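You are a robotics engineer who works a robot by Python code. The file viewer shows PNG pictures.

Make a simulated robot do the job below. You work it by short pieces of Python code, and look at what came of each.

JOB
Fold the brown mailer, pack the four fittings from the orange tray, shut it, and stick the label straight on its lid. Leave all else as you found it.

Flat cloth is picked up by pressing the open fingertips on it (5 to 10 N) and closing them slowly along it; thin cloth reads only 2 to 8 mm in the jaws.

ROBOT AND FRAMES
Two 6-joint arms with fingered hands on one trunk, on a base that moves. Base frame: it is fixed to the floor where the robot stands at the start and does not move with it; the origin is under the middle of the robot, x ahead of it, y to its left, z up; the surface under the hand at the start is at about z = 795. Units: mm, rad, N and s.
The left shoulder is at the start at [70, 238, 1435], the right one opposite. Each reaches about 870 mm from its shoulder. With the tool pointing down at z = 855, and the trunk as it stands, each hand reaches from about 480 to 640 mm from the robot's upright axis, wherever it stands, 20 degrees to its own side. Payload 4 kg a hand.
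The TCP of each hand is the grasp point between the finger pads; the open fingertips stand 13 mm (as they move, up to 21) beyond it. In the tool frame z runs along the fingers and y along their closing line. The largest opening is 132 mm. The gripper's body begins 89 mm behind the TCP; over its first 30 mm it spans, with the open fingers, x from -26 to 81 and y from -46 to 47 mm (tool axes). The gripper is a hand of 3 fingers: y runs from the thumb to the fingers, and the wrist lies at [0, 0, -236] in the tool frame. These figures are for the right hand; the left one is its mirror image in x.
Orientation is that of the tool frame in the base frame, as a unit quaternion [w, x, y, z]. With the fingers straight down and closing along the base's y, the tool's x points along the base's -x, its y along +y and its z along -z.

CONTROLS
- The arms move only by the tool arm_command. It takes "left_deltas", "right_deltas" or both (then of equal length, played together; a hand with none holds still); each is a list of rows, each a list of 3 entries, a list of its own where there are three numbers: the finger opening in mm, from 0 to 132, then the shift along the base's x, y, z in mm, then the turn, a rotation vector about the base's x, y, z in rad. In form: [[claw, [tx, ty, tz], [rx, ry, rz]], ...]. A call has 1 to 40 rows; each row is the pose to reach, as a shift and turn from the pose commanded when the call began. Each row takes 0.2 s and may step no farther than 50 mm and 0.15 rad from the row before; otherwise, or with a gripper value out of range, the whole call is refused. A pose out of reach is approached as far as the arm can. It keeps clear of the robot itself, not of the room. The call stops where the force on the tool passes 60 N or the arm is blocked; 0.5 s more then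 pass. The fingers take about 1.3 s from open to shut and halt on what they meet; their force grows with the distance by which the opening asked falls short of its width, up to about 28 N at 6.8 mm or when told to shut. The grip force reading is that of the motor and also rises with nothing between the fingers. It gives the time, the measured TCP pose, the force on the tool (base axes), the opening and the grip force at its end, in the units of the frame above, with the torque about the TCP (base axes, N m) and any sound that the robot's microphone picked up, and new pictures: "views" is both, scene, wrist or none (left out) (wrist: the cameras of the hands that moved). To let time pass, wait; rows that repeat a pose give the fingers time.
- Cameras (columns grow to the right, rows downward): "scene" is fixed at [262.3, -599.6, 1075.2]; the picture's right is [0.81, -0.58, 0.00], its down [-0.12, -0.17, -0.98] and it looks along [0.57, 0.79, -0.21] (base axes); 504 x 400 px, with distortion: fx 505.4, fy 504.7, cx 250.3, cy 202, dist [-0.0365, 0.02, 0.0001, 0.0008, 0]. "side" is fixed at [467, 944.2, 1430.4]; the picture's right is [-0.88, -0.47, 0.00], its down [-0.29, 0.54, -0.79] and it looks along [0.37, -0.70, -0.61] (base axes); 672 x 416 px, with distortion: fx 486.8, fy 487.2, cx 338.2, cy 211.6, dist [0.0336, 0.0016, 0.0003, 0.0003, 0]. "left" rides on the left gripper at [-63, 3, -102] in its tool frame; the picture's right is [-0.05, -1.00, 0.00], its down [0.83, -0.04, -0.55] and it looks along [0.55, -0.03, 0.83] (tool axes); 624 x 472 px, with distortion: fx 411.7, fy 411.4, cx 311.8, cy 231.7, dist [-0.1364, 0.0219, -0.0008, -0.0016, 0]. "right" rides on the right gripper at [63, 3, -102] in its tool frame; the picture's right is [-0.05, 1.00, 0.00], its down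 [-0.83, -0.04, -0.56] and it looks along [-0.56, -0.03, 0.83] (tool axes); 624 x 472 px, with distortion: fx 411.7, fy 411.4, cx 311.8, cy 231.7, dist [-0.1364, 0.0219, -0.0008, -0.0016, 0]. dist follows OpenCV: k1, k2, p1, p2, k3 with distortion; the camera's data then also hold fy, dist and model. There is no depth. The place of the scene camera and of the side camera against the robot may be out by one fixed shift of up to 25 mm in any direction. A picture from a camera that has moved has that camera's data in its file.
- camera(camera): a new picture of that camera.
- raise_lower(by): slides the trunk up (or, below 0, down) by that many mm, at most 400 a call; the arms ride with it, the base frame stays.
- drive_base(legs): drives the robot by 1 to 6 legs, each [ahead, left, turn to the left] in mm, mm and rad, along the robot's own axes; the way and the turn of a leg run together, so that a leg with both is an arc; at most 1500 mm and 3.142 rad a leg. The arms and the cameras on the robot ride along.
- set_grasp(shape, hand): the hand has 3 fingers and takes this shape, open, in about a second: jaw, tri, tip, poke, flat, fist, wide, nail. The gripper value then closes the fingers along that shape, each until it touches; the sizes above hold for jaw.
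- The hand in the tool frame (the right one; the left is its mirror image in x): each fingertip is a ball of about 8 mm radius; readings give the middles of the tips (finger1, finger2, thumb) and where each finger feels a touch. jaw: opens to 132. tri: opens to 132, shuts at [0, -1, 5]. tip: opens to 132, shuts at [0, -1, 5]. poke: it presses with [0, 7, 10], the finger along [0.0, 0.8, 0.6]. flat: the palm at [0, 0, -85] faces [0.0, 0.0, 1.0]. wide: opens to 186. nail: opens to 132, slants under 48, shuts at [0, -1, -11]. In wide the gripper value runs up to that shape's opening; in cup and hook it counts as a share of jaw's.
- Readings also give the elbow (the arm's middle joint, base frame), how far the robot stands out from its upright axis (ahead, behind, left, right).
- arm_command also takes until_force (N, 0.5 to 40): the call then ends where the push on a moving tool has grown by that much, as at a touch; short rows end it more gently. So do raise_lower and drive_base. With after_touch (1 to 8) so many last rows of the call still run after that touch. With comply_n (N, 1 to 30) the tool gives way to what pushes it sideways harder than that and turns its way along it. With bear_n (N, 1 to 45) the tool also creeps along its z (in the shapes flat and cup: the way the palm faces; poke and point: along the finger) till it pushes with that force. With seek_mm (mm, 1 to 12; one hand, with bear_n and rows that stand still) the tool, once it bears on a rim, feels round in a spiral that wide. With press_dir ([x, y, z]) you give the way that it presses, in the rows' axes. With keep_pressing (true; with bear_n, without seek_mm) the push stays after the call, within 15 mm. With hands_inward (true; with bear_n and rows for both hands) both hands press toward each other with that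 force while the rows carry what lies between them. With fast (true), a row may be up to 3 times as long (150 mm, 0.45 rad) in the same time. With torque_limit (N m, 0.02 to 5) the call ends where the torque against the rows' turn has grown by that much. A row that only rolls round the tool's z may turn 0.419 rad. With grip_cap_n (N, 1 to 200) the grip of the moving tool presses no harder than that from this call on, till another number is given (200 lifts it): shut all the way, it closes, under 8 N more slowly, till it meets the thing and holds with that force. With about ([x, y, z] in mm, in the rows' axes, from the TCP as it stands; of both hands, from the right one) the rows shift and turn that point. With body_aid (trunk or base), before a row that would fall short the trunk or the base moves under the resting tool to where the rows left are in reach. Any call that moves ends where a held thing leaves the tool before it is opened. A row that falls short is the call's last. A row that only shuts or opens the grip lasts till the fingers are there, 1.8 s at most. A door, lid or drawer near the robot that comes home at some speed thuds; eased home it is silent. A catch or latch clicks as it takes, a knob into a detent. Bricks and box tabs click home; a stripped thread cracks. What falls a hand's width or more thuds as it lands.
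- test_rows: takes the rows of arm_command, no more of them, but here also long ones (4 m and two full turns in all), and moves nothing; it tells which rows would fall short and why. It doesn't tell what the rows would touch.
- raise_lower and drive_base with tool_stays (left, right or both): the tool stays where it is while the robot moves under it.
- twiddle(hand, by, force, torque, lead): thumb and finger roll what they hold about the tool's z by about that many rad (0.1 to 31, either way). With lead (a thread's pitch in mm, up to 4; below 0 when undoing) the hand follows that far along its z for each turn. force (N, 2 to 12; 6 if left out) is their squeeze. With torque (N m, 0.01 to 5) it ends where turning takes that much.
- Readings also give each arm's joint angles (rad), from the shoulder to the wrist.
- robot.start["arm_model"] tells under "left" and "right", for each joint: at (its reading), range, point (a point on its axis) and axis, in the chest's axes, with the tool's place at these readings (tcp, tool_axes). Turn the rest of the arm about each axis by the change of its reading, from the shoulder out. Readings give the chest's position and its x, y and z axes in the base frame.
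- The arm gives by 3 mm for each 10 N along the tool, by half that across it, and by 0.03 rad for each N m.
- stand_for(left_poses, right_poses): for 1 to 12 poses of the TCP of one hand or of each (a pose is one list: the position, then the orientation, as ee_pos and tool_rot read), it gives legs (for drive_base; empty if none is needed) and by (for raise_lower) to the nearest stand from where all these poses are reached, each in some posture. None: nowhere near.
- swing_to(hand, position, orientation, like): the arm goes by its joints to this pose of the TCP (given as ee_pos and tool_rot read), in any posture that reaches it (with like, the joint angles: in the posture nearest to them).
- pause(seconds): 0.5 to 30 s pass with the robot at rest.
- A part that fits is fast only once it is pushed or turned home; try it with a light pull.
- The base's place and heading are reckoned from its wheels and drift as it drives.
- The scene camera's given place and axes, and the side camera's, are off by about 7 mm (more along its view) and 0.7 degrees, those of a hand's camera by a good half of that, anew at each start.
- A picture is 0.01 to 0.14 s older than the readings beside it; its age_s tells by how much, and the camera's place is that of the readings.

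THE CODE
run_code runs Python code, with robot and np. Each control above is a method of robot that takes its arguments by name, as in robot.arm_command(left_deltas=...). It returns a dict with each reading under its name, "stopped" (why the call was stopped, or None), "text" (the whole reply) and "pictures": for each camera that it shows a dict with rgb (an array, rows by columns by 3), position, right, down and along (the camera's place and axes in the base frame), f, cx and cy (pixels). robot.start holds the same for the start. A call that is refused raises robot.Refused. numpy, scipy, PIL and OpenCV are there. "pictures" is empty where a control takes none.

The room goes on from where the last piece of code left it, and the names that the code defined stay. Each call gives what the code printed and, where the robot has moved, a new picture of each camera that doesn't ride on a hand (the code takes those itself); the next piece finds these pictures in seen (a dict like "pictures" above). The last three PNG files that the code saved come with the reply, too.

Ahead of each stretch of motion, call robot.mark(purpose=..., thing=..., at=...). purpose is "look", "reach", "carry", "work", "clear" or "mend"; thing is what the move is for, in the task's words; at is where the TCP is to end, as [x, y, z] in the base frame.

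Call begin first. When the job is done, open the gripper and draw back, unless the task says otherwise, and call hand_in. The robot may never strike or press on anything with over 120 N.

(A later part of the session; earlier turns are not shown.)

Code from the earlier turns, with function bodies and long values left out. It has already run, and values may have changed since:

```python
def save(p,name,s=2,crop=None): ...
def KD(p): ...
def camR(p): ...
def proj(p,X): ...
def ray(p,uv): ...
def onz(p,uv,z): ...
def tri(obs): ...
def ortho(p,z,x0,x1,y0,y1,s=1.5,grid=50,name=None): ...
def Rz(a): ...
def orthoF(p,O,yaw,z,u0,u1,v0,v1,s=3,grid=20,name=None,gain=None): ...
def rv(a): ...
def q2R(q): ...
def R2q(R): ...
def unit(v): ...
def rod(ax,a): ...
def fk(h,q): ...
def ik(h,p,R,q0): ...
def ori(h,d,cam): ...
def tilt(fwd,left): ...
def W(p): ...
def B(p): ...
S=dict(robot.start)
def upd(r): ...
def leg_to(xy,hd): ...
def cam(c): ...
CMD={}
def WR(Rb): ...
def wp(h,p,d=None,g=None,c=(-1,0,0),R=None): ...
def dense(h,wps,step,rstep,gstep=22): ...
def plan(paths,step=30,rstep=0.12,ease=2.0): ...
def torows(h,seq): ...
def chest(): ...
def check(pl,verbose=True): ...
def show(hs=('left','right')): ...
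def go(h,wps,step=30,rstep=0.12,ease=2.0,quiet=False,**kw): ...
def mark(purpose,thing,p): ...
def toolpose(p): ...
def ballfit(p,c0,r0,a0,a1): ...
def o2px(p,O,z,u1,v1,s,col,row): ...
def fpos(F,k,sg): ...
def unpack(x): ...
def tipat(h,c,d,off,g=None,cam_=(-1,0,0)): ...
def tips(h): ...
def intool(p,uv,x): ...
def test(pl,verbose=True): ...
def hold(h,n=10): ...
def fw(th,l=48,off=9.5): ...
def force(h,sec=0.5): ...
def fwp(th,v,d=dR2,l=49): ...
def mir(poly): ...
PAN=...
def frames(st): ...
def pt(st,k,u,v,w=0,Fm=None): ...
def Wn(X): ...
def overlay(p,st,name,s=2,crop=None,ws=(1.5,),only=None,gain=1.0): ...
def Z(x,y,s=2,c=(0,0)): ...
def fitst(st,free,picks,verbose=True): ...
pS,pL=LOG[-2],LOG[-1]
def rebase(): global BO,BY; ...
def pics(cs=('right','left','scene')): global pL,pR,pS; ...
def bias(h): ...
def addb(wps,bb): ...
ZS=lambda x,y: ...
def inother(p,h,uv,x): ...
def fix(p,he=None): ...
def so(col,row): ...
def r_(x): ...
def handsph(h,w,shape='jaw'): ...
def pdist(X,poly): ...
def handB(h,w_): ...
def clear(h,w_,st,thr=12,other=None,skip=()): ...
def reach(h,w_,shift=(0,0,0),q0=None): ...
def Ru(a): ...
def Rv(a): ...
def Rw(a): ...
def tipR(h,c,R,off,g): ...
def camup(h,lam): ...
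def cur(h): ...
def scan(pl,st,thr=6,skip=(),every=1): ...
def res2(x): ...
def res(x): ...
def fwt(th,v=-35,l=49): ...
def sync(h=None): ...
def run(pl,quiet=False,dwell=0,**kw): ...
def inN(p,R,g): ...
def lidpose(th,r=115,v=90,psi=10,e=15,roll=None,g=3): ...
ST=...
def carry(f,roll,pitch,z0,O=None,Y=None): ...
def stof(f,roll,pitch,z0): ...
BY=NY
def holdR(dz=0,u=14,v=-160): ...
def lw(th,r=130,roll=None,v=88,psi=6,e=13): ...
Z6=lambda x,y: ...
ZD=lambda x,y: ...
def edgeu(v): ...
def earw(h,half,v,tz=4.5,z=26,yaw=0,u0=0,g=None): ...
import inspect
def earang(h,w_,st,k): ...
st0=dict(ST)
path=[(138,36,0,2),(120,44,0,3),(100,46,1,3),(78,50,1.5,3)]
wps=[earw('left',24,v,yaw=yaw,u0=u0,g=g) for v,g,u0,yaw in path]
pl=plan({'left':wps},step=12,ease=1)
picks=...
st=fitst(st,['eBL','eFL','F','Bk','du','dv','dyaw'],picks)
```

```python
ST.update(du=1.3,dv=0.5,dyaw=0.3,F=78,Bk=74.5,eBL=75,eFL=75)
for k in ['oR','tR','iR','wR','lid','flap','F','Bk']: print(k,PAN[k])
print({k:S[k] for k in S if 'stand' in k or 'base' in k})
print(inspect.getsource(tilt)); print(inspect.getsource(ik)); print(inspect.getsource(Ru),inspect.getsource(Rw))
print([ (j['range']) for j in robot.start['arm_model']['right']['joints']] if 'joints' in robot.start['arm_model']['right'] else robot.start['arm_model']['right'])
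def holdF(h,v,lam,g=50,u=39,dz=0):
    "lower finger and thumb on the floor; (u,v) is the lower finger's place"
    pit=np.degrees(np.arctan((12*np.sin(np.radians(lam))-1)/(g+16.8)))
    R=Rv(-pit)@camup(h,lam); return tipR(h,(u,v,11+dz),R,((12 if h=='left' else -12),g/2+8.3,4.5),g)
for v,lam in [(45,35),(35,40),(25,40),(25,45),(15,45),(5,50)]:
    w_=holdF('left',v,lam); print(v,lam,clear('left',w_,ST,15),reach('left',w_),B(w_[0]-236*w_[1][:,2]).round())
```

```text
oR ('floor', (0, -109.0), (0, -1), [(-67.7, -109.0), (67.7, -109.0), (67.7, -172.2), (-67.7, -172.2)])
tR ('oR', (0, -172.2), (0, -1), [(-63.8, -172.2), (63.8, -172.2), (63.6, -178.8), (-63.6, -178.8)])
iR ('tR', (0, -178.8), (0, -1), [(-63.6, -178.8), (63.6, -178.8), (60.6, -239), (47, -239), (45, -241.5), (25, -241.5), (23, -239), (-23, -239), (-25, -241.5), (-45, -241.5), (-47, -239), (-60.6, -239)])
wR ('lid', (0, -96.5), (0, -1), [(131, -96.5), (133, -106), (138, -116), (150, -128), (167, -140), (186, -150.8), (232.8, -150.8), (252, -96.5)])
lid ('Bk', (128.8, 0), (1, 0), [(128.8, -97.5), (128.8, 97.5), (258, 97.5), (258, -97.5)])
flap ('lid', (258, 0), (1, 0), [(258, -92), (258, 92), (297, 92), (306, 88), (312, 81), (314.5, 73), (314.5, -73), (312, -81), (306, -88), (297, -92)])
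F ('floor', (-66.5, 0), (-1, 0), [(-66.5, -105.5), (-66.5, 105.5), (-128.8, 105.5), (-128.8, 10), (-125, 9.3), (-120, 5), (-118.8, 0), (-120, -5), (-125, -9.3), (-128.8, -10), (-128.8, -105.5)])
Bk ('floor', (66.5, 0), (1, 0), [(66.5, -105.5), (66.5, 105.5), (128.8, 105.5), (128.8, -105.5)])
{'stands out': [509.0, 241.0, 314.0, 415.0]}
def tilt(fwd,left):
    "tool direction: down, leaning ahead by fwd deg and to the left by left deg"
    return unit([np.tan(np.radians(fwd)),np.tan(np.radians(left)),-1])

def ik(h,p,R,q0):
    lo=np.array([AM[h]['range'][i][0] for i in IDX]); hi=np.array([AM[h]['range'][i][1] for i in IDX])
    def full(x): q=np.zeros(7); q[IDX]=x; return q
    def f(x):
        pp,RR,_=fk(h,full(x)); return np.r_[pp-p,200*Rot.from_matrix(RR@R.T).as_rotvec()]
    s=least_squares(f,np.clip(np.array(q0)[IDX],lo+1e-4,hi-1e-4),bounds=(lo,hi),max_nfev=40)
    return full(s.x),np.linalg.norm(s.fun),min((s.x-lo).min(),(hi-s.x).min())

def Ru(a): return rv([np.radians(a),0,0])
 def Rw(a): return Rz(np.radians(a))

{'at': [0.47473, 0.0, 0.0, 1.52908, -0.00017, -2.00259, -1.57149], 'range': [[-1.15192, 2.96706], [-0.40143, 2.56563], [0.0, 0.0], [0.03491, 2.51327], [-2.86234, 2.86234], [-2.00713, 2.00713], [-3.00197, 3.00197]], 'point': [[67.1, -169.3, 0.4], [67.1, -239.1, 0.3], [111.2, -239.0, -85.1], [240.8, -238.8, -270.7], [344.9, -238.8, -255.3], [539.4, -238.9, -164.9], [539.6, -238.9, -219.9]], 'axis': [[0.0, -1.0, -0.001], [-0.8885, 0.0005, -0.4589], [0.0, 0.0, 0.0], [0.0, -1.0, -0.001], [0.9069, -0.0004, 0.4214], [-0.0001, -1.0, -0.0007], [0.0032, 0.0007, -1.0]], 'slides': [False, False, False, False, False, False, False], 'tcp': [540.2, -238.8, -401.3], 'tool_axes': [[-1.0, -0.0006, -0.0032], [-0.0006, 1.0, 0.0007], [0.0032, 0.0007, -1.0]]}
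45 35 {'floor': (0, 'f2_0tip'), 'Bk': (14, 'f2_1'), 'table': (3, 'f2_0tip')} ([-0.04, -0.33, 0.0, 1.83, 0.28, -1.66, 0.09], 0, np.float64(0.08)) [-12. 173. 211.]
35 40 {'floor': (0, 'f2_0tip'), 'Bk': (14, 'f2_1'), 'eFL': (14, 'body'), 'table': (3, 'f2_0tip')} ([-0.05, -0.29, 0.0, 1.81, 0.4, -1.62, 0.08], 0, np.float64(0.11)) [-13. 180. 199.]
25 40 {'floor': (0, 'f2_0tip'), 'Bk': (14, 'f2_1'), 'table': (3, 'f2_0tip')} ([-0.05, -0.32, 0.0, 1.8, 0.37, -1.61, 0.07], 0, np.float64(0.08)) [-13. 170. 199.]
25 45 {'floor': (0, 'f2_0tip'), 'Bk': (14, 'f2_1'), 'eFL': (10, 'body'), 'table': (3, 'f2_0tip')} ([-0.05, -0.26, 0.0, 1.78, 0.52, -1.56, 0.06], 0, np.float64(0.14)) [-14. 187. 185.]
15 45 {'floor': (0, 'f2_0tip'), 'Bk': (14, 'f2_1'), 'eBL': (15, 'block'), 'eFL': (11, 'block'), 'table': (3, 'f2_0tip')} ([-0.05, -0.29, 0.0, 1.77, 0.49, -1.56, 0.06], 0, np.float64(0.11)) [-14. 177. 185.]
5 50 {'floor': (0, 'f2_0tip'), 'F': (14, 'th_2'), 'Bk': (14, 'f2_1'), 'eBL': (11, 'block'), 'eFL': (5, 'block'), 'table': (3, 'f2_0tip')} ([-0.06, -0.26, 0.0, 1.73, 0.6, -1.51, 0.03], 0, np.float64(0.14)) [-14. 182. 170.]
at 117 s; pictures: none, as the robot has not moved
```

```python
def tst(h,ws):
    r=robot.test_rows(**{h+'_deltas':torows(h,[(p,R,g) for p,R,g in ws])}); t=r['text']
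    return 'ok' if 'every row is in reach' in t else t.split('fingertips')[0][:260]
for v,lam in [(45,40),(55,40),(45,45),(35,45),(35,50),(45,50),(20,55)]:
    w_=holdF('left',v,lam); print(v,lam,{k:x for k,x in clear('left',w_,ST,15).items() if k not in('floor','table')},reach('left',w_)[0][1],B(w_[0]-236*w_[1][:,2]).round(),tst('left',[w_]))
def Rnat(h,lam,psi=0,yaw=0):
    "thumb outside, fingers inside; lam = roll (wrist outward when upright), psi = pitch ahead"
    sg=-1 if h=='right' else 1
    y=np.array([0,-sg*np.cos(np.radians(lam)),np.sin(np.radians(lam))]); z=np.array([0,-sg*np.sin(np.radians(lam)),-np.cos(np.radians(lam))])
    return Rw(-sg*yaw)@Rv(-psi)@np.array([np.cross(y,z),y,z]).T
for lam,psi in [(0,0),(5,0),(10,0),(15,0),(20,0),(10,15),(5,15),(0,15)]:
    for p in [(0,-105,30),(0,-80,90)]:
        w_=wp('right',p,g=20,R=Rnat('right',lam,psi)); print(lam,psi,p,reach('right',w_),tst('right',[w_]))
```

```text
45 40 {'Bk': (14, 'f2_1'), 'eBL': (9, 'f2_2'), 'eFL': (12, 'body')} -0.26 [-13. 190. 199.] left hand would fall short: row 1 (row 1: the arm would meet the robot's body; short by 10.0 mm and 0.07 rad; the last pose is in reach with the trunk moved by 150.0 mm; with body_aid the robot looks for a place from which the rows are in reach)
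left 
55 40 {'Bk': (14, 'f2_1'), 'eBL': (2, 'f2_2'), 'eFL': (8, 'th_2')} -0.22 [-13. 200. 199.] left hand would fall short: row 1 (row 1: the arm would meet the robot's body; short by 5.0 mm and 0.052 rad; the last pose is in reach with the trunk moved by 100.0 mm; with body_aid the robot looks for a place from which the rows are in reach)
left 
45 45 {'Bk': (14, 'f2_1'), 'eBL': (2, 'f2_2'), 'eFL': (5, 'body')} -0.19 [-14. 207. 185.] ok
35 45 {'Bk': (14, 'f2_1'), 'eBL': (11, 'f2_2'), 'eFL': (6, 'body')} -0.22 [-14. 197. 185.] left hand would fall short: row 1 (row 1: the arm would meet the robot's body; short by 9.0 mm and 0.035 rad; the last pose is in reach with the trunk moved by 100.0 mm; with body_aid the robot looks for a place from which the rows are in reach)
left 
35 50 {'F': (15, 'th_2'), 'Bk': (14, 'f2_1'), 'eBL': (4, 'body'), 'eFL': (-2, 'body')} -0.16 [-14. 212. 170.] ok
45 50 {'F': (15, 'th_2'), 'Bk': (14, 'f2_1'), 'eBL': (-4, 'f2_2'), 'eFL': (-1, 'body')} -0.13 [-14. 222. 170.] ok
20 55 {'F': (14, 'th_2'), 'Bk': (13, 'f2_1'), 'eBL': (-1, 'body'), 'eFL': (-7, 'body')} -0.16 [-13. 210. 153.] ok
0 0 (0, -105, 30) ([0.13, -0.4, 0.0, 1.79, -0.41, -1.91, -1.76], 3, np.float64(0.0)) right hand would fall short: row 1 (row 1: joint 5 at its end (1 is at the shoulder); short by 19.0 mm and 0.559 rad; no clear posture reaches the last pose from here; it does with the base 0.0 mm ahead and 100.0 to the left; it does with the tool turned by [0
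0 0 (0, -80, 90) ([0.18, -0.4, 0.0, 1.88, -0.33, -2.01, -1.76], 34, np.float64(0.0)) right hand would fall short: row 1 (row 1: joint 5 at its end (1 is at the shoulder); short by 59.0 mm and 0.908 rad; no clear posture reaches the last pose from here; it does with the base 0.0 mm ahead and 100.0 to the left and the trunk moved by 150.0; with 
5 0 (0, -105, 30) ([0.14, -0.35, 0.0, 1.8, -0.27, -1.94, -1.73], 0, np.float64(0.06)) right hand would fall short: row 1 (row 1: the arm would meet the robot's body; short by 10.0 mm and 0.314 rad; no clear posture reaches the last pose from here; it does with the base 71.0 mm ahead and 71.0 to the left; it does with the tool turned by [0.244, 
5 0 (0, -80, 90) ([0.16, -0.4, 0.0, 1.91, -0.28, -2.01, -1.74], 26, np.float64(0.0)) right hand would fall short: row 1 (row 1: joint 5 at its end (1 is at the shoulder); short by 55.0 mm and 0.82 rad; no clear posture reaches the last pose from here; it does with the base 71.0 mm ahead and 71.0 to the left and the trunk moved by 150.0; it doe
10 0 (0, -105, 30) ([0.14, -0.27, 0.0, 1.81, -0.1, -1.97, -1.67], 0, np.float64(0.04)) right hand would fall short: row 1 (row 1: the arm would meet the robot's body; short by 5.0 mm and 0.175 rad; the last pose is in reach with the trunk moved by 150.0 mm; with body_aid the robot looks for a place from which the rows are in reach)
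right 
10 0 (0, -80, 90) ([0.14, -0.4, 0.0, 1.93, -0.23, -2.01, -1.73], 21, np.float64(0.0)) right hand would fall short: row 1 (row 1: joint 5 at its end (1 is at the shoulder); short by 49.0 mm and 0.716 rad; no clear posture reaches the last pose from here; it does with the base 71.0 mm ahead and 71.0 to the left and the trunk moved by 150.0; it do
15 0 (0, -105, 30) ([0.15, -0.19, 0.0, 1.8, 0.08, -1.97, -1.62], 0, np.float64(0.04)) ok
15 0 (0, -80, 90) ([0.12, -0.4, 0.0, 1.96, -0.18, -2.01, -1.71], 23, np.float64(0.0)) right hand would fall short: row 1 (row 1: joint 5 at its end (1 is at the shoulder); short by 42.0 mm and 0.611 rad; no clear posture reaches the last pose from here; it does with the base -100.0 mm ahead and 0.0 to the left; it does with the tool turned by [
20 0 (0, -105, 30) ([0.15, -0.12, 0.0, 1.79, 0.25, -1.96, -1.56], 0, np.float64(0.05)) ok
20 0 (0, -80, 90) ([0.13, -0.24, 0.0, 1.94, 0.15, -2.01, -1.56], 24, np.float64(0.0)) right hand would fall short: row 1 (row 1: joint 5 at its end (1 is at the shoulder); short by 34.0 mm and 0.471 rad; the last pose is in reach with the trunk moved by 150.0 mm; with body_aid the robot looks for a place from which the rows are in reach)
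right 
10 15 (0, -105, 30) ([-0.05, -0.32, 0.0, 2.0, -0.1, -1.71, -1.78], 0, np.float64(0.09)) right hand would fall short: row 1 (row 1: the arm would meet the robot's body; short by 8.0 mm and 0.227 rad; the last pose is in reach with the trunk moved by 200.0 mm; with body_aid the robot looks for a place from which the rows are in reach)
right 
10 15 (0, -80, 90) ([0.03, -0.4, 0.0, 2.09, -0.16, -1.9, -1.8], 13, np.float64(0.0)) right hand would fall short: row 1 (row 1: the arm would meet the robot's body; short by 28.0 mm and 0.436 rad; no clear posture reaches the last pose from here; it does with the base 71.0 mm ahead and 71.0 to the left; it does with the tool turned by [0.244, 
5 15 (0, -105, 30) ([-0.06, -0.4, 0.0, 2.0, -0.26, -1.68, -1.82], 2, np.float64(0.0)) right hand would fall short: row 1 (row 1: the arm would meet the robot's body; short by 12.0 mm and 0.401 rad; no clear posture reaches the last pose from here; it does with the base 71.0 mm ahead and 71.0 to the left; it does with the tool turned by [0.244, 
5 15 (0, -80, 90) ([0.04, -0.4, 0.0, 2.08, -0.2, -1.9, -1.81], 26, np.float64(0.0)) right hand would fall short: row 1 (row 1: the arm would meet the robot's body; short by 34.0 mm and 0.541 rad; no clear posture reaches the last pose from here; it does with the base 0.0 mm ahead and 100.0 to the left; it does with the tool turned by [0.489, 
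0 15 (0, -105, 30) ([-0.05, -0.4, 0.0, 1.98, -0.31, -1.67, -1.82], 15, np.float64(0.0)) right hand would fall short: row 1 (row 1: the arm would meet the robot's body; short by 16.0 mm and 0.506 rad; no clear posture reaches the last pose from here; it does with the base 0.0 mm ahead and 100.0 to the left; it does with the tool turned by [0.489, 
0 15 (0, -80, 90) ([0.06, -0.4, 0.0, 2.06, -0.24, -1.9, -1.82], 39, np.float64(0.0)) right hand would fall short: row 1 (row 1: the arm would meet the robot's body; short by 39.0 mm and 0.646 rad; no clear posture reaches the last pose from here; it does with the base 0.0 mm ahead and 100.0 to the left; it does with the tool turned by [0.489,
at 117 s; pictures: scene, side
```

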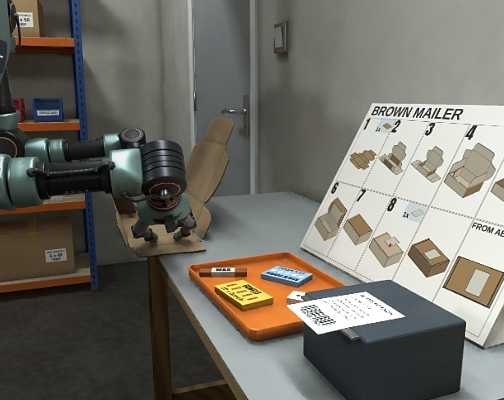

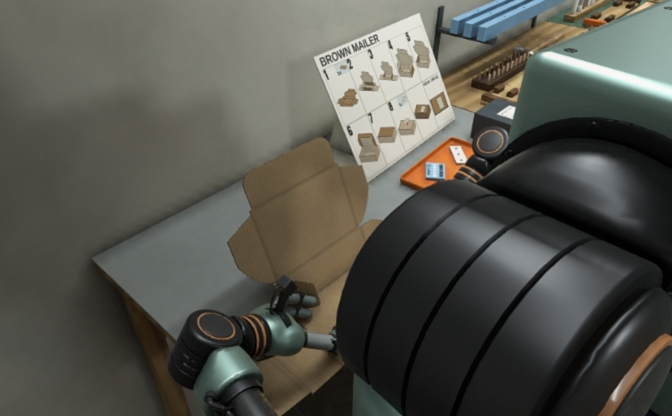

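```python
def tsh(h,w_,sh):
    p,R,g=w_; w2=(p-Rz(BY)@np.array(sh,float),R,g); t=tst(h,[w2])
    q,e,m=reach(h,w_,sh)
    return ('ok' if t=='ok' else 'BODY' if 'meet' in t else 'JNT' if 'joint' in t else 'FAR')+'(%.2f,%.2f,%.2f)'%(q[1],q[3],q[5])
keys={'Q0':wp('right',(-50,-183,0),g=50,R=Rnat('right',17,70)),'Q1':wp('right',(-50,-178,22),g=50,R=Rnat('right',-20,70)),
'ear':earw('right',24,-80,g=50),'ear0':earw('right',24,-190,g=50),
'top25':wp('right',(0,-65,105),g=10,R=Rnat('right',30,10)),'top20':wp('right',(0,-90,70),g=10,R=Rnat('right',20,10)),'mid':wp('right',(0,-92,45),g=10,R=Rnat('right',12,5)),'end':wp('right',(0,-106,28),g=10,R=Rnat('right',8,0))}
for sh in [(0,0,0),(0,0,80),(0,0,160),(-50,0,80),(-50,0,160),(0,0,220)]:
    print(sh,{k:tsh('right',w_,sh) for k,w_ in keys.items()},'L',[tsh('left',holdF('left',v,l),sh) for v,l in [(45,40),(35,40),(25,40),(45,35)]])
```

```text
(0, 0, 0) {'Q0': 'ok(0.24,1.89,-0.32)', 'Q1': 'BODY(-0.40,1.94,-0.10)', 'ear': 'ok(0.17,1.47,-1.70)', 'ear0': 'ok(0.41,1.28,-1.73)', 'top25': 'ok(-0.16,2.02,-1.99)', 'top20': 'ok(-0.21,2.00,-1.93)', 'mid': 'BODY(-0.32,1.90,-1.93)', 'end': 'BODY(-0.29,1.80,-1.95)'} L ['BODY(-0.26,1.82,-1.62)', 'BODY(-0.29,1.81,-1.62)', 'BODY(-0.32,1.80,-1.61)', 'BODY(-0.33,1.83,-1.66)']
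(0, 0, 80) {'Q0': 'JNT(0.17,1.68,-0.36)', 'Q1': 'BODY(-0.29,1.62,-0.30)', 'ear': 'ok(0.13,1.15,-1.59)', 'ear0': 'ok(0.33,0.92,-1.66)', 'top25': 'ok(-0.13,1.86,-1.76)', 'top20': 'ok(-0.17,1.82,-1.69)', 'mid': 'BODY(-0.25,1.71,-1.69)', 'end': 'BODY(-0.24,1.60,-1.72)'} L ['BODY(-0.20,1.57,-1.40)', 'BODY(-0.22,1.56,-1.39)', 'BODY(-0.25,1.55,-1.38)', 'BODY(-0.25,1.59,-1.43)']
(0, 0, 160) {'Q0': 'JNT(0.12,1.44,-0.37)', 'Q1': 'BODY(-0.21,1.20,-0.53)', 'ear': 'ok(0.11,0.59,-1.43)', 'ear0': 'FAR(0.27,0.19,-1.46)', 'top25': 'ok(-0.10,1.63,-1.53)', 'top20': 'ok(-0.13,1.58,-1.44)', 'mid': 'BODY(-0.20,1.46,-1.44)', 'end': 'ok(-0.19,1.33,-1.46)'} L ['ok(-0.15,1.24,-1.17)', 'ok(-0.17,1.23,-1.16)', 'BODY(-0.19,1.21,-1.15)', 'BODY(-0.20,1.27,-1.19)']
(-50, 0, 80) {'Q0': 'JNT(0.14,1.57,-0.38)', 'Q1': 'BODY(-0.28,1.54,-0.29)', 'ear': 'ok(0.11,0.87,-1.56)', 'ear0': 'ok(0.28,0.52,-1.62)', 'top25': 'ok(-0.12,1.67,-1.72)', 'top20': 'ok(-0.15,1.64,-1.66)', 'mid': 'BODY(-0.22,1.52,-1.65)', 'end': 'BODY(-0.21,1.39,-1.67)'} L ['ok(-0.16,1.40,-1.37)', 'BODY(-0.18,1.38,-1.36)', 'BODY(-0.20,1.37,-1.35)', 'BODY(-0.20,1.42,-1.40)']
(-50, 0, 160) {'Q0': 'JNT(0.10,1.34,-0.38)', 'Q1': 'BODY(-0.21,1.11,-0.51)', 'ear': 'FAR(0.09,0.19,-1.30)', 'ear0': 'FAR(0.24,0.19,-1.38)', 'top25': 'ok(-0.10,1.44,-1.49)', 'top20': 'ok(-0.12,1.39,-1.41)', 'mid': 'ok(-0.18,1.25,-1.40)', 'end': 'ok(-0.17,1.09,-1.41)'} L ['ok(-0.12,1.03,-1.13)', 'ok(-0.14,1.01,-1.12)', 'ok(-0.16,1.00,-1.11)', 'ok(-0.16,1.07,-1.15)']
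(0, 0, 220) {'Q0': 'JNT(0.09,1.25,-0.35)', 'Q1': 'BODY(-0.16,0.71,0.77)', 'ear': 'FAR(0.09,0.19,-1.21)', 'ear0': 'FAR(0.24,0.19,-1.30)', 'top25': 'ok(-0.08,1.41,-1.35)', 'top20': 'ok(-0.11,1.35,-1.25)', 'mid': 'ok(-0.17,1.20,-1.24)', 'end': 'ok(-0.16,1.04,-1.25)'} L ['ok(-0.13,0.88,-0.97)', 'ok(-0.14,0.86,-0.96)', 'ok(-0.16,0.84,-0.94)', 'ok(-0.16,0.93,-0.98)']
at 117 s; pictures: scene, side
```

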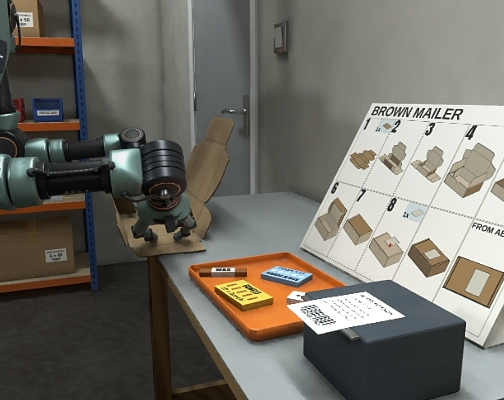

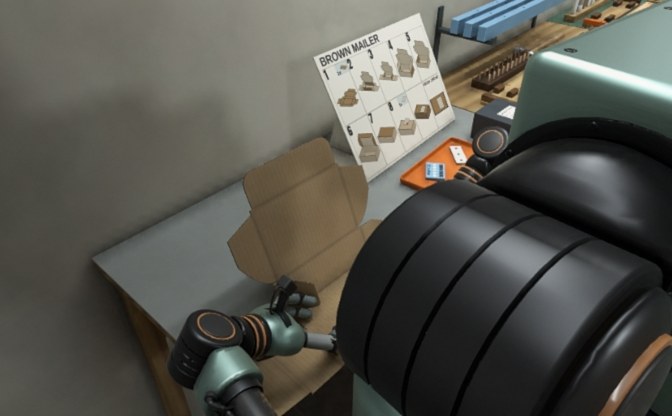

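```python
_hs0=handsph
def handsph(h,w,shape='jaw'):
    o,nm=_hs0(h,min(w,132))
    if w>132:
        a=np.radians(17.8)*(w-132)/54
        for i,n in enumerate(nm):
            if n[:2] in('f1','f2','th'):
                sg=-1 if n[:2]=='th' else 1; b=np.array([29. if sg<0 else 33.,-92.]); d=np.array([sg*o[i,1],o[i,2]])-b
                d=np.array([d[0]*np.cos(a)+d[1]*np.sin(a),-d[0]*np.sin(a)+d[1]*np.cos(a)])+b; o[i,1]=sg*d[0]; o[i,2]=d[1]
    return o,nm
def endw(h,v,g,lam=70,z=34,u0=None):
    "hand straddling an end of the box, TCP at |v|"
    sg=1 if h=='left' else -1
    return wp(h,(ST['du'] if u0 is None else u0,sg*v+ST['dv'],z),g=g,R=Rw(ST['dyaw'])@camup(h,lam))
wps=[earw('left',24,110,yaw=2,u0=1,g=50),earw('left',24,136,yaw=1,u0=1,g=54),endw('left',152,100,62,31),endw('left',150,150,66,33),endw('left',132,186,69,34),endw('left',99,186)]
pl=plan({'left':wps},step=14,ease=1.5); check(pl); print(test(pl))
for i,w_ in enumerate(pl['left']): print(i,B(w_[0]).round(),round(w_[2]),clear('left',w_,ST,8))
su=dict(ST); su.update(F=90,Bk=90)
for v in (102,99,96):
    for g in (136,140,144): print(v,g,clear('left',endw('left',v,g),su,12))
```

```text
left rows 15 min margin 0.49 at 0, err 0.0, max dq 0.06 q [-0.05  0.18  0.    1.56  1.41 -1.45 -0.01]
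True
0 [ 1. 86. 28.] 50 {'floor': (5, 'f2_0tip'), 'eBL': (-10, 'f1_1'), 'eFL': (-9, 'th_1'), 'table': (8, 'f2_0tip')}
1 [ 1. 99. 28.] 50 {'floor': (5, 'f2_0tip'), 'eBL': (-10, 'f1_1'), 'eFL': (-9, 'th_1'), 'oL': (7, 'f2_0tip'), 'table': (8, 'f2_0tip')}
2 [  1. 111.  28.] 50 {'floor': (6, 'f2_0tip'), 'eBL': (-8, 'f1_0'), 'eFL': (-9, 'th_0'), 'oL': (5, 'f2_0tip'), 'table': (8, 'f2_0tip')}
3 [  1. 125.  28.] 52 {'eBL': (-8, 'f1_0tip'), 'eFL': (-6, 'th_0tip'), 'oL': (5, 'f2_0tip'), 'table': (8, 'f2_0tip')}
4 [  1. 138.  28.] 54 {'eBL': (2, 'f1_0tip'), 'eFL': (7, 'th_0tip'), 'oL': (5, 'f2_0tip'), 'table': (8, 'f2_0tip')}
5 [  1. 146.  29.] 70 {'oL': (5, 'f2_0tip')}
6 [  1. 152.  30.] 90 {'oL': (7, 'f2_0tip')}
7 [  1. 152.  31.] 110 {'oL': (8, 'f2_0tip')}
8 [  1. 152.  32.] 130 {}
9 [  1. 150.  33.] 151 {}
10 [  1. 142.  34.] 171 {}
11 [  1. 130.  34.] 186 {}
12 [  1. 118.  34.] 186 {}
13 [  1. 104.  34.] 186 {}
14 [  1. 100.  34.] 186 {'wL': (8, 'f1_1')}
102 136 {'F': (-2, 'th_0'), 'Bk': (-1, 'f1_0'), 'lid': (11, 'f1_0'), 'eBL': (0, 'f1_0'), 'eFL': (-3, 'th_0'), 'wL': (10, 'f1_1')}
102 140 {'F': (0, 'th_0'), 'Bk': (1, 'f1_0'), 'lid': (12, 'f1_0'), 'eBL': (2, 'f1_0'), 'eFL': (0, 'th_0'), 'wL': (10, 'f1_1')}
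102 144 {'F': (2, 'th_0'), 'Bk': (3, 'f1_0'), 'eBL': (4, 'f1_0'), 'eFL': (2, 'th_0'), 'wL': (11, 'f1_1')}
99 136 {'F': (-4, 'th_0'), 'Bk': (-2, 'f1_0'), 'lid': (10, 'f1_0'), 'eBL': (-2, 'f1_0'), 'eFL': (-3, 'th_0'), 'wL': (8, 'f1_1')}
99 140 {'F': (-2, 'th_0'), 'Bk': (0, 'f1_0'), 'lid': (11, 'f1_0'), 'eBL': (0, 'f1_0'), 'eFL': (-1, 'th_0'), 'wL': (9, 'f1_1')}
99 144 {'F': (0, 'th_0'), 'Bk': (2, 'f1_0'), 'lid': (12, 'f1_0'), 'eBL': (2, 'f1_0'), 'eFL': (1, 'th_0'), 'wL': (9, 'f1_1')}
96 136 {'F': (-5, 'th_0'), 'Bk': (-3, 'f1_0'), 'lid': (8, 'f1_0'), 'eBL': (-3, 'f1_1'), 'eFL': (-5, 'th_0'), 'wL': (7, 'f1_1')}
96 140 {'F': (-3, 'th_0'), 'Bk': (-1, 'f1_0'), 'lid': (9, 'f1_0'), 'eBL': (-1, 'f1_1'), 'eFL': (-3, 'th_0'), 'wL': (8, 'f1_1')}
96 144 {'F': (-1, 'th_0'), 'Bk': (1, 'f1_0'), 'lid': (10, 'f1_0'), 'eBL': (1, 'f1_1'), 'eFL': (-1, 'th_0'), 'wL': (8, 'f1_1')}
at 117 s; pictures: scene, side
```

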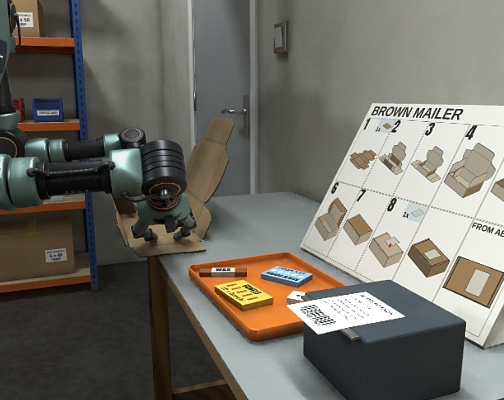

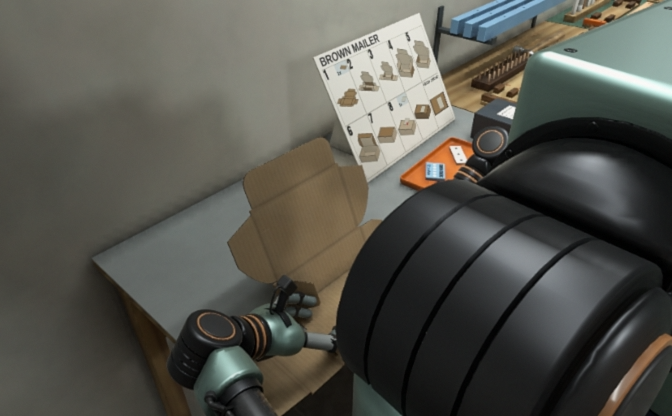

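```python
wps[-1]=endw('left',104,186)
pl=plan({'left':wps},step=14,ease=1.5)
mark('reach','left end of the brown mailer',B(wps[-1][0]))
r=run(pl)
print(tips('left'),S['left_touch'],S['left_fingertips'])
pics(); save(pL,'a.png',2)
```

```text
stopped: None {'right_still pressing with': 28, 'right_touch': [None, [-15.9, 20.9, 14.5], [-4.7, -24.7, 14.4]]}
t 120.6
left B [  3.2 105.1  33.7] cmd [  1.3 104.5  34. ] z [ 0.   -0.94 -0.35] F [-0.1 -0.8 -0.4] w 185.7 gf 0.0
[[111.1 117.6  50.7]
 [105.8 121.8  26.4]
 [-97.7 118.8  38.8]] [[-16.3, 40.9, 9.2], None, [-4.9, -39.2, 14.2]] [[-12.2, 107.9, -17.1], [12.0, 102.8, -12.6], [0.6, -100.8, -15.1]]
at 121 s; pictures: scene, side, a.png
```

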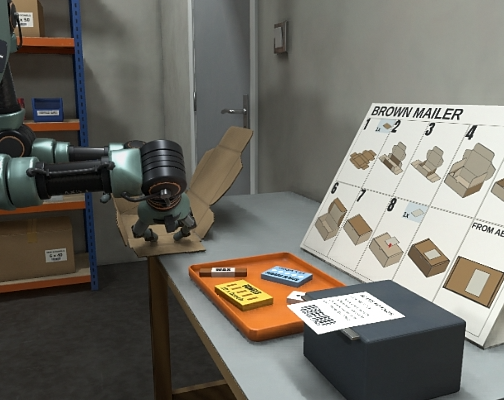

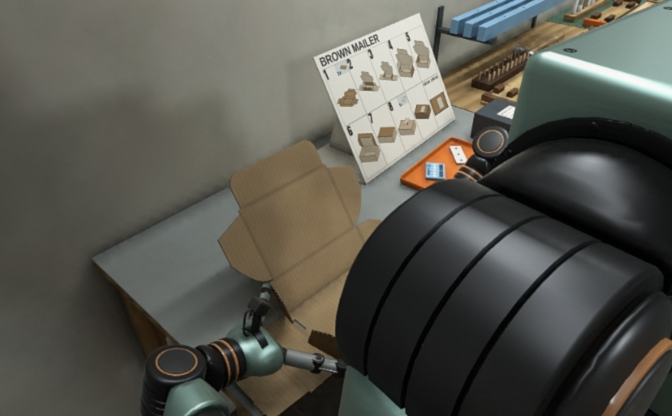

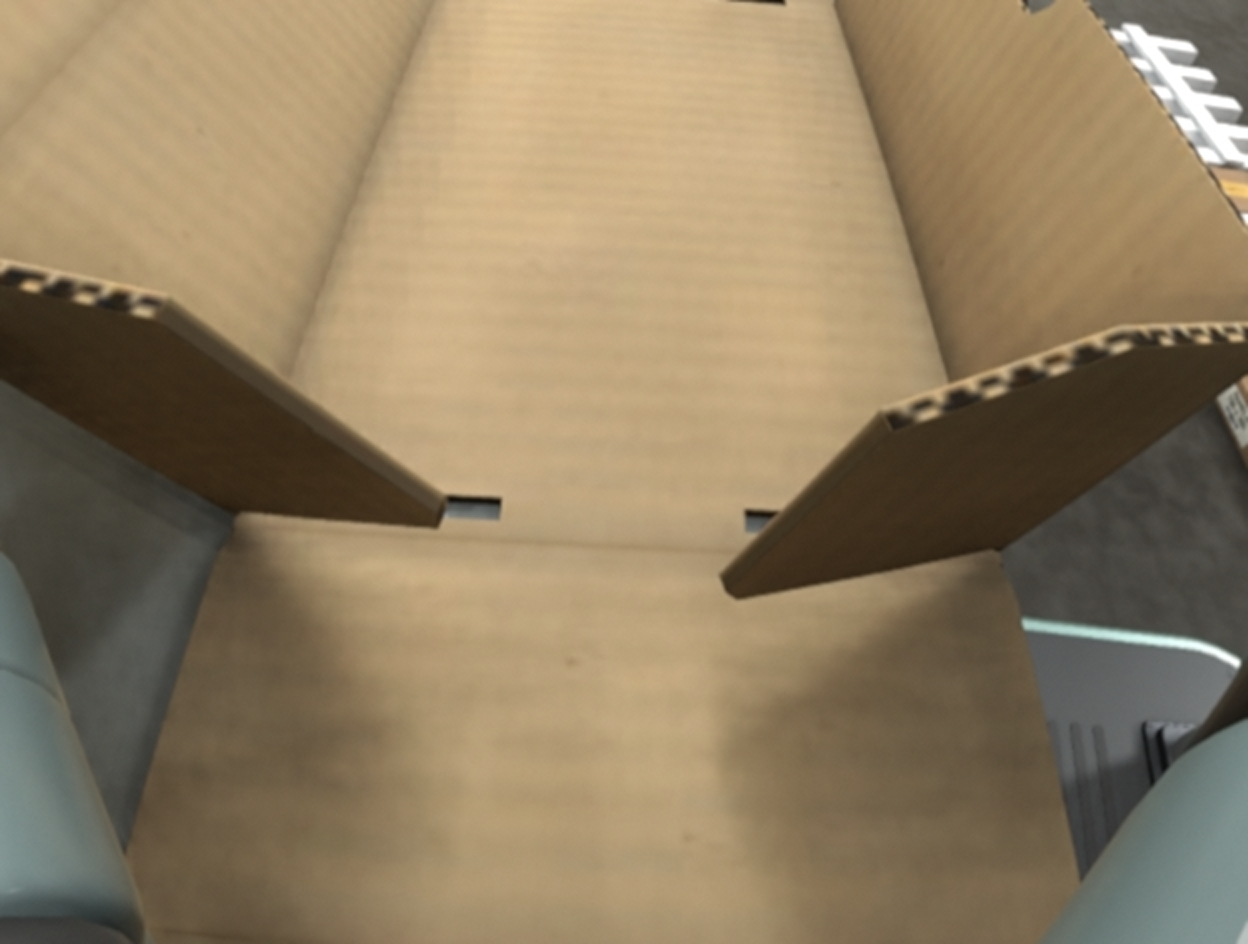

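```python
picks=[(pL,'eBL',(111.4,167.3,-1.5),Z(158,320)),(pL,'eBL',(73,167.3,-1.5),Z(438,526)),(pL,'eBL',(111.4,167.3,1.5),Z(168,296)),(pL,'eBL',(69,105.5,-1.5),Z(234,512)),
(pL,'eFL',(-111.4,167.3,-1.5),Z(892,430)),(pL,'eFL',(-73,167.3,-1.5),Z(724,590)),(pL,'eFL',(-124.5,141,-1.5),Z(1132,348)),(pL,'eFL',(-69,105.5,-1.5),Z(1000,549)),
(pL,'floor',(-21.3,99.3,1.5),Z(746,509)),(pL,'floor',(-21.3,104.3,1.5),Z(745,531)),(pL,'floor',(21.3,99.3,1.5),Z(502,497)),(pL,'floor',(21.3,104.3,1.5),Z(500,520)),
]
st=dict(ST); st.update(eBL=75,eFL=72,F=76,Bk=60)
st=fitst(st,['eBL','eFL','F','Bk','du','dv','dyaw'],picks)
overlay(pL,st,'a.png',2,ws=(-1.5,))
overlay(pS,st,'b.png',4,crop=(80,90,280,290),only=['floor','F','Bk','lid','flap','wL','wR'],ws=(1.5,))
pD=seen['side']; overlay(pD,st,'c.png',4,crop=(180,130,400,416),only=['Bk','lid','flap','wL','wR','eBL','eFL'],ws=(1.5,))
print(clear('left',cur('left'),st,15)); print(r.get('left_touch'))
```

```text
{'eBL': 70.0, 'eFL': 70.3, 'F': 73.4, 'Bk': 56.0, 'du': 2.2, 'dv': 1.4, 'dyaw': -0.2} res [-2.7  0.8  0.4 -0.3  1.3 -0.4 -5.7  0.8 -1.  -0.3 -0.3  3.2  5.7 -1.3
  5.9  2.1  0.4 -1.5  1.7 -0.1 -0.5 -1.9 -1.3 -1.2]
Traceback (most recent call last):
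  File "code24", line 31, in overlay
    q=fix(p); a=np.clip(np.asarray(p['rgb'])*gain,0,255).astype(np.uint8); c=crop or (0,0,a.shape[1],a.shape[0])
  File "code28", line 17, in fix
    return _fix1(p,he)
  File "code24", line 51, in fix
    return _fix0(p,he)
  File "code14", line 19, in fix
    if p['name'] not in HE: return p
       ~^^^^^^^^
KeyError: 'name'
at 121 s; pictures: a.png, b.png
```

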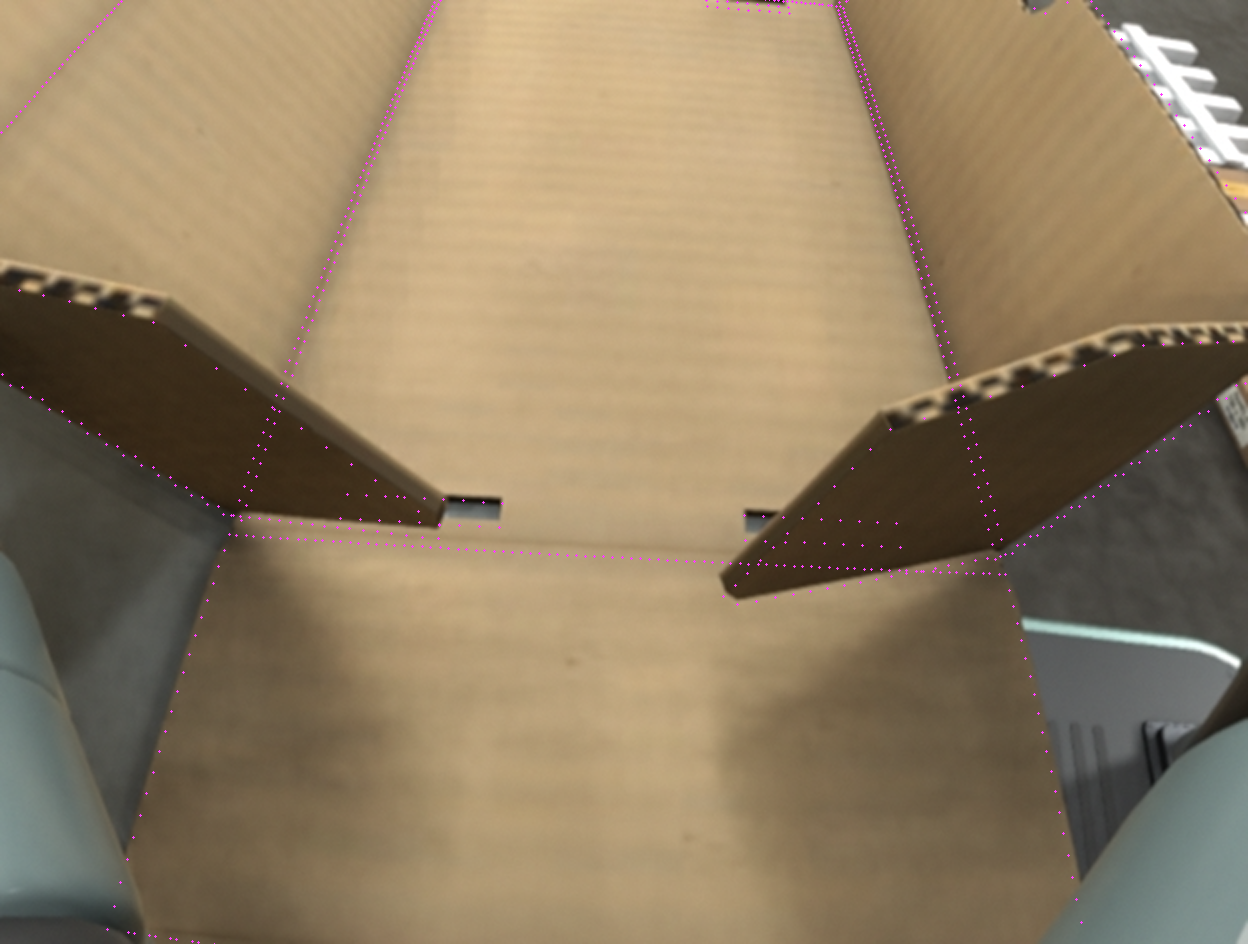

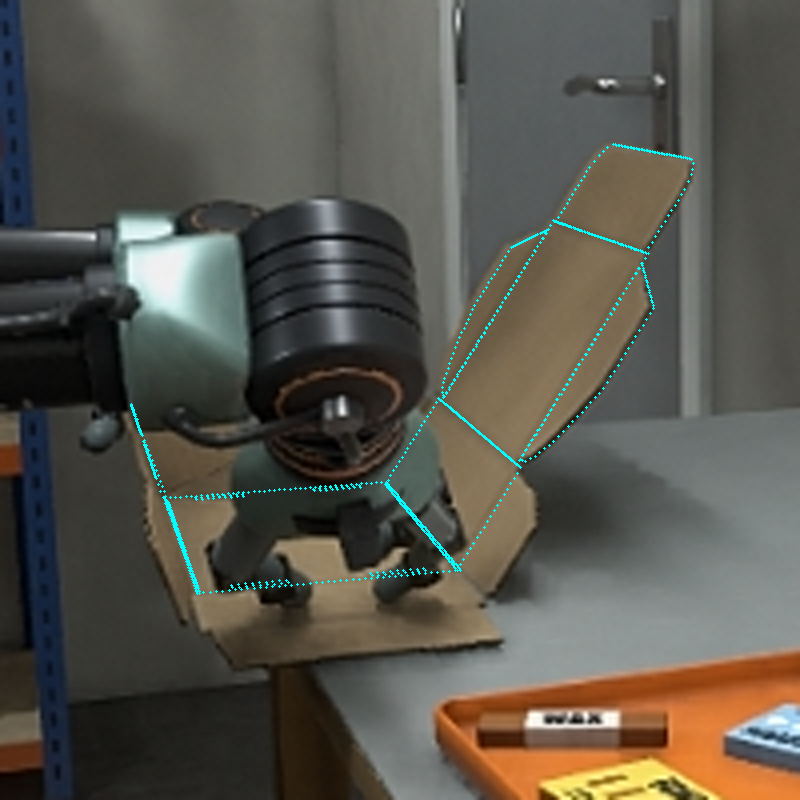

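```python
a0=pS
r=upd(robot.pause(seconds=2)); print(r.get('left_touch'),r['left_fingertips'],r['left_mean force'])
pics(); 
d=np.abs(np.asarray(pS['rgb']).astype(float)-np.asarray(a0['rgb']))
im=np.concatenate([np.asarray(a0['rgb'])[100:260,150:280],np.asarray(pS['rgb'])[100:260,150:280],np.clip(d[100:260,150:280]*4,0,255)],1)
save(im,'a.png',3)
pD=cam('side'); overlay(pD,st,'c.png',4,crop=(180,130,400,416),only=['Bk','lid','flap','wL','wR','eBL','eFL'],ws=(1.5,))
print(clear('left',cur('left'),st,15))
```

```text
None [[-11.8, 102.2, -11.3], [12.0, 101.7, -13.1], [-0.4, -101.9, -16.2]] [0.13, 0.34, -0.2]
{'F': (14, 'th_0'), 'Bk': (-1, 'f1_0tip'), 'lid': (7, 'f1_0tip'), 'eBL': (-2, 'f1_0tip'), 'eFL': (14, 'th_0'), 'wL': (1, 'f1_0tip')}
at 123 s; pictures: scene, side, a.png, c.png
```

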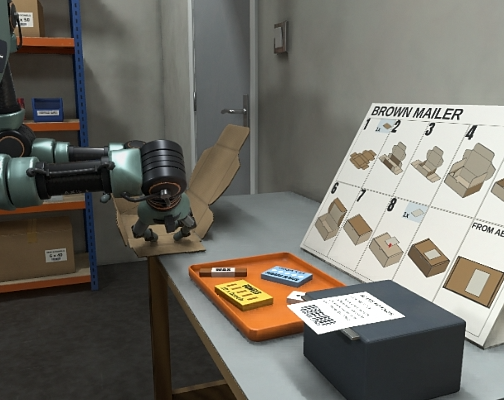

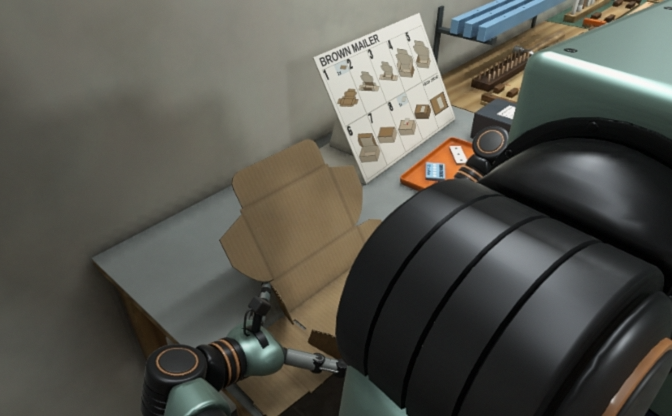

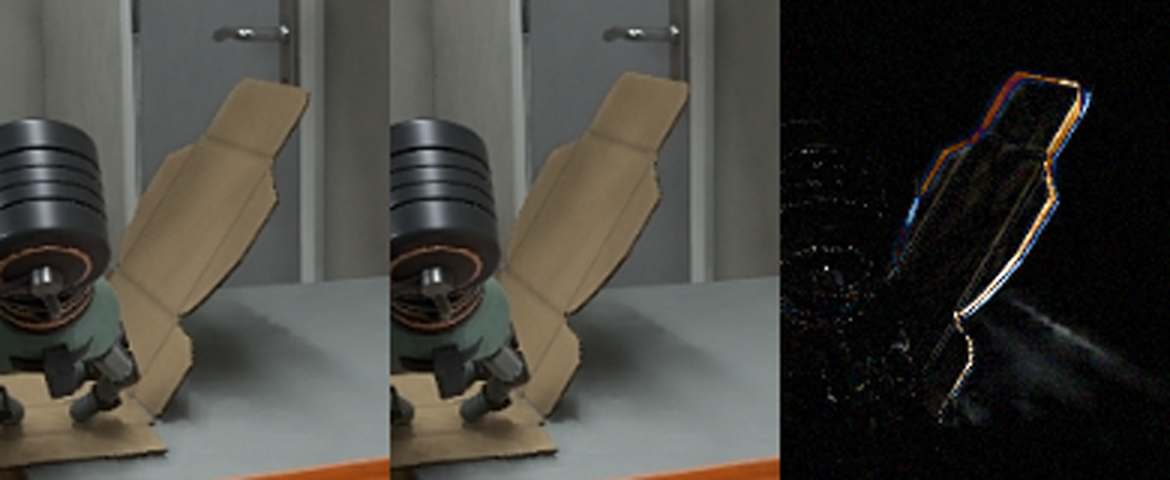

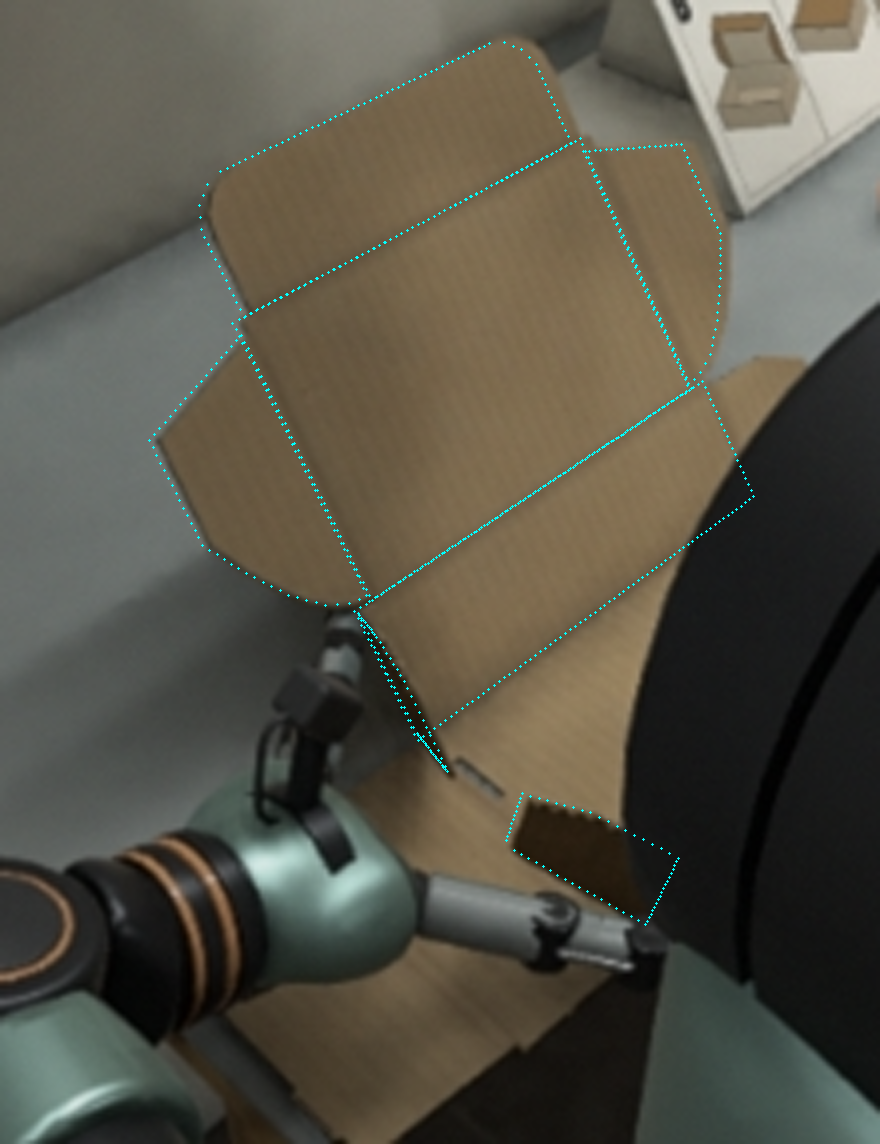

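```python
ST.update(du=1.6,dv=0.8,dyaw=0.1,F=73.4,Bk=58,eBL=70,eFL=70)
wps=[endw('left',103,186,z=30,u0=9.5),endw('left',98,184,z=29,u0=10),endw('left',97.5,160,z=30.5,u0=6),endw('left',98,138,z=32,u0=2)]
for w_ in wps: print(clear('left',w_,ST,10))
pl=plan({'left':wps},step=6,ease=1); check(pl); print([(B(w_[0]).round().tolist(),round(w_[2])) for w_ in pl['left']])
mark('work','front and back walls of the brown mailer',B(wps[-1][0]))
r=run(pl,grip_cap_n=12,dwell=2)
print(tips('left'),r.get('left_touch'),S['left_fingertips'])
pics(); save(pL,'a.png',2)
```

```text
{'F': (10, 'th_0tip'), 'Bk': (5, 'f1_0tip'), 'eBL': (6, 'f1_0tip'), 'eFL': (10, 'th_0tip'), 'wL': (5, 'f1_0')}
{'F': (6, 'th_0'), 'Bk': (3, 'f1_0'), 'lid': (7, 'f1_0tip'), 'eBL': (3, 'f1_0'), 'eFL': (6, 'th_0'), 'wL': (4, 'f1_0')}
{'F': (-4, 'th_0'), 'Bk': (-8, 'f1_0tip'), 'lid': (5, 'f1_0tip'), 'eBL': (-8, 'f1_0'), 'eFL': (-3, 'th_0'), 'wL': (7, 'f1_0tip')}
{'F': (-9, 'th_0tip'), 'Bk': (-8, 'f2_0tip'), 'eBL': (-10, 'f1_1'), 'eFL': (-9, 'th_0')}
left rows 6 min margin 0.55 at 1, err 0.0, max dq 0.04 q [-0.04  0.18  0.    1.55  1.4  -1.45 -0.02]
[([6.0, 105.0, 32.0], 186), ([10.0, 104.0, 30.0], 186), ([10.0, 99.0, 29.0], 184), ([7.0, 98.0, 30.0], 166), ([4.0, 98.0, 31.0], 147), ([2.0, 99.0, 32.0], 138)]
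stopped: None {'left_mean force': [0.52, 0.93, 0.76], 'left_touch': [None, [10.0, 71.5, -3.2], [0.8, -69.3, -3.8]], 'right_mean force': [-2.7, 0.07, 28.07], 'right_still pressing with': 28, 'right_touch': [None, [-15.8, 21.2, 14.9], [-4.3, -23.9, 13.9]]}
t 125.0
left B [  0.4 100.   32. ] cmd [ 2.  98.8 32. ] z [ 0.01 -0.94 -0.34] F [0.7 1.9 3.4] w 148.1 gf 12.4
[[ 85.6  99.7  44.6]
 [ 79.1 102.3  20.6]
 [-76.9  98.6  31.8]] [None, [10.0, 71.5, -3.2], [0.8, -69.3, -3.8]] [[-11.8, 85.2, -3.4], [11.6, 78.6, 2.2], [-0.4, -77.3, 0.9]]
at 125 s; pictures: scene, side, a.png
```

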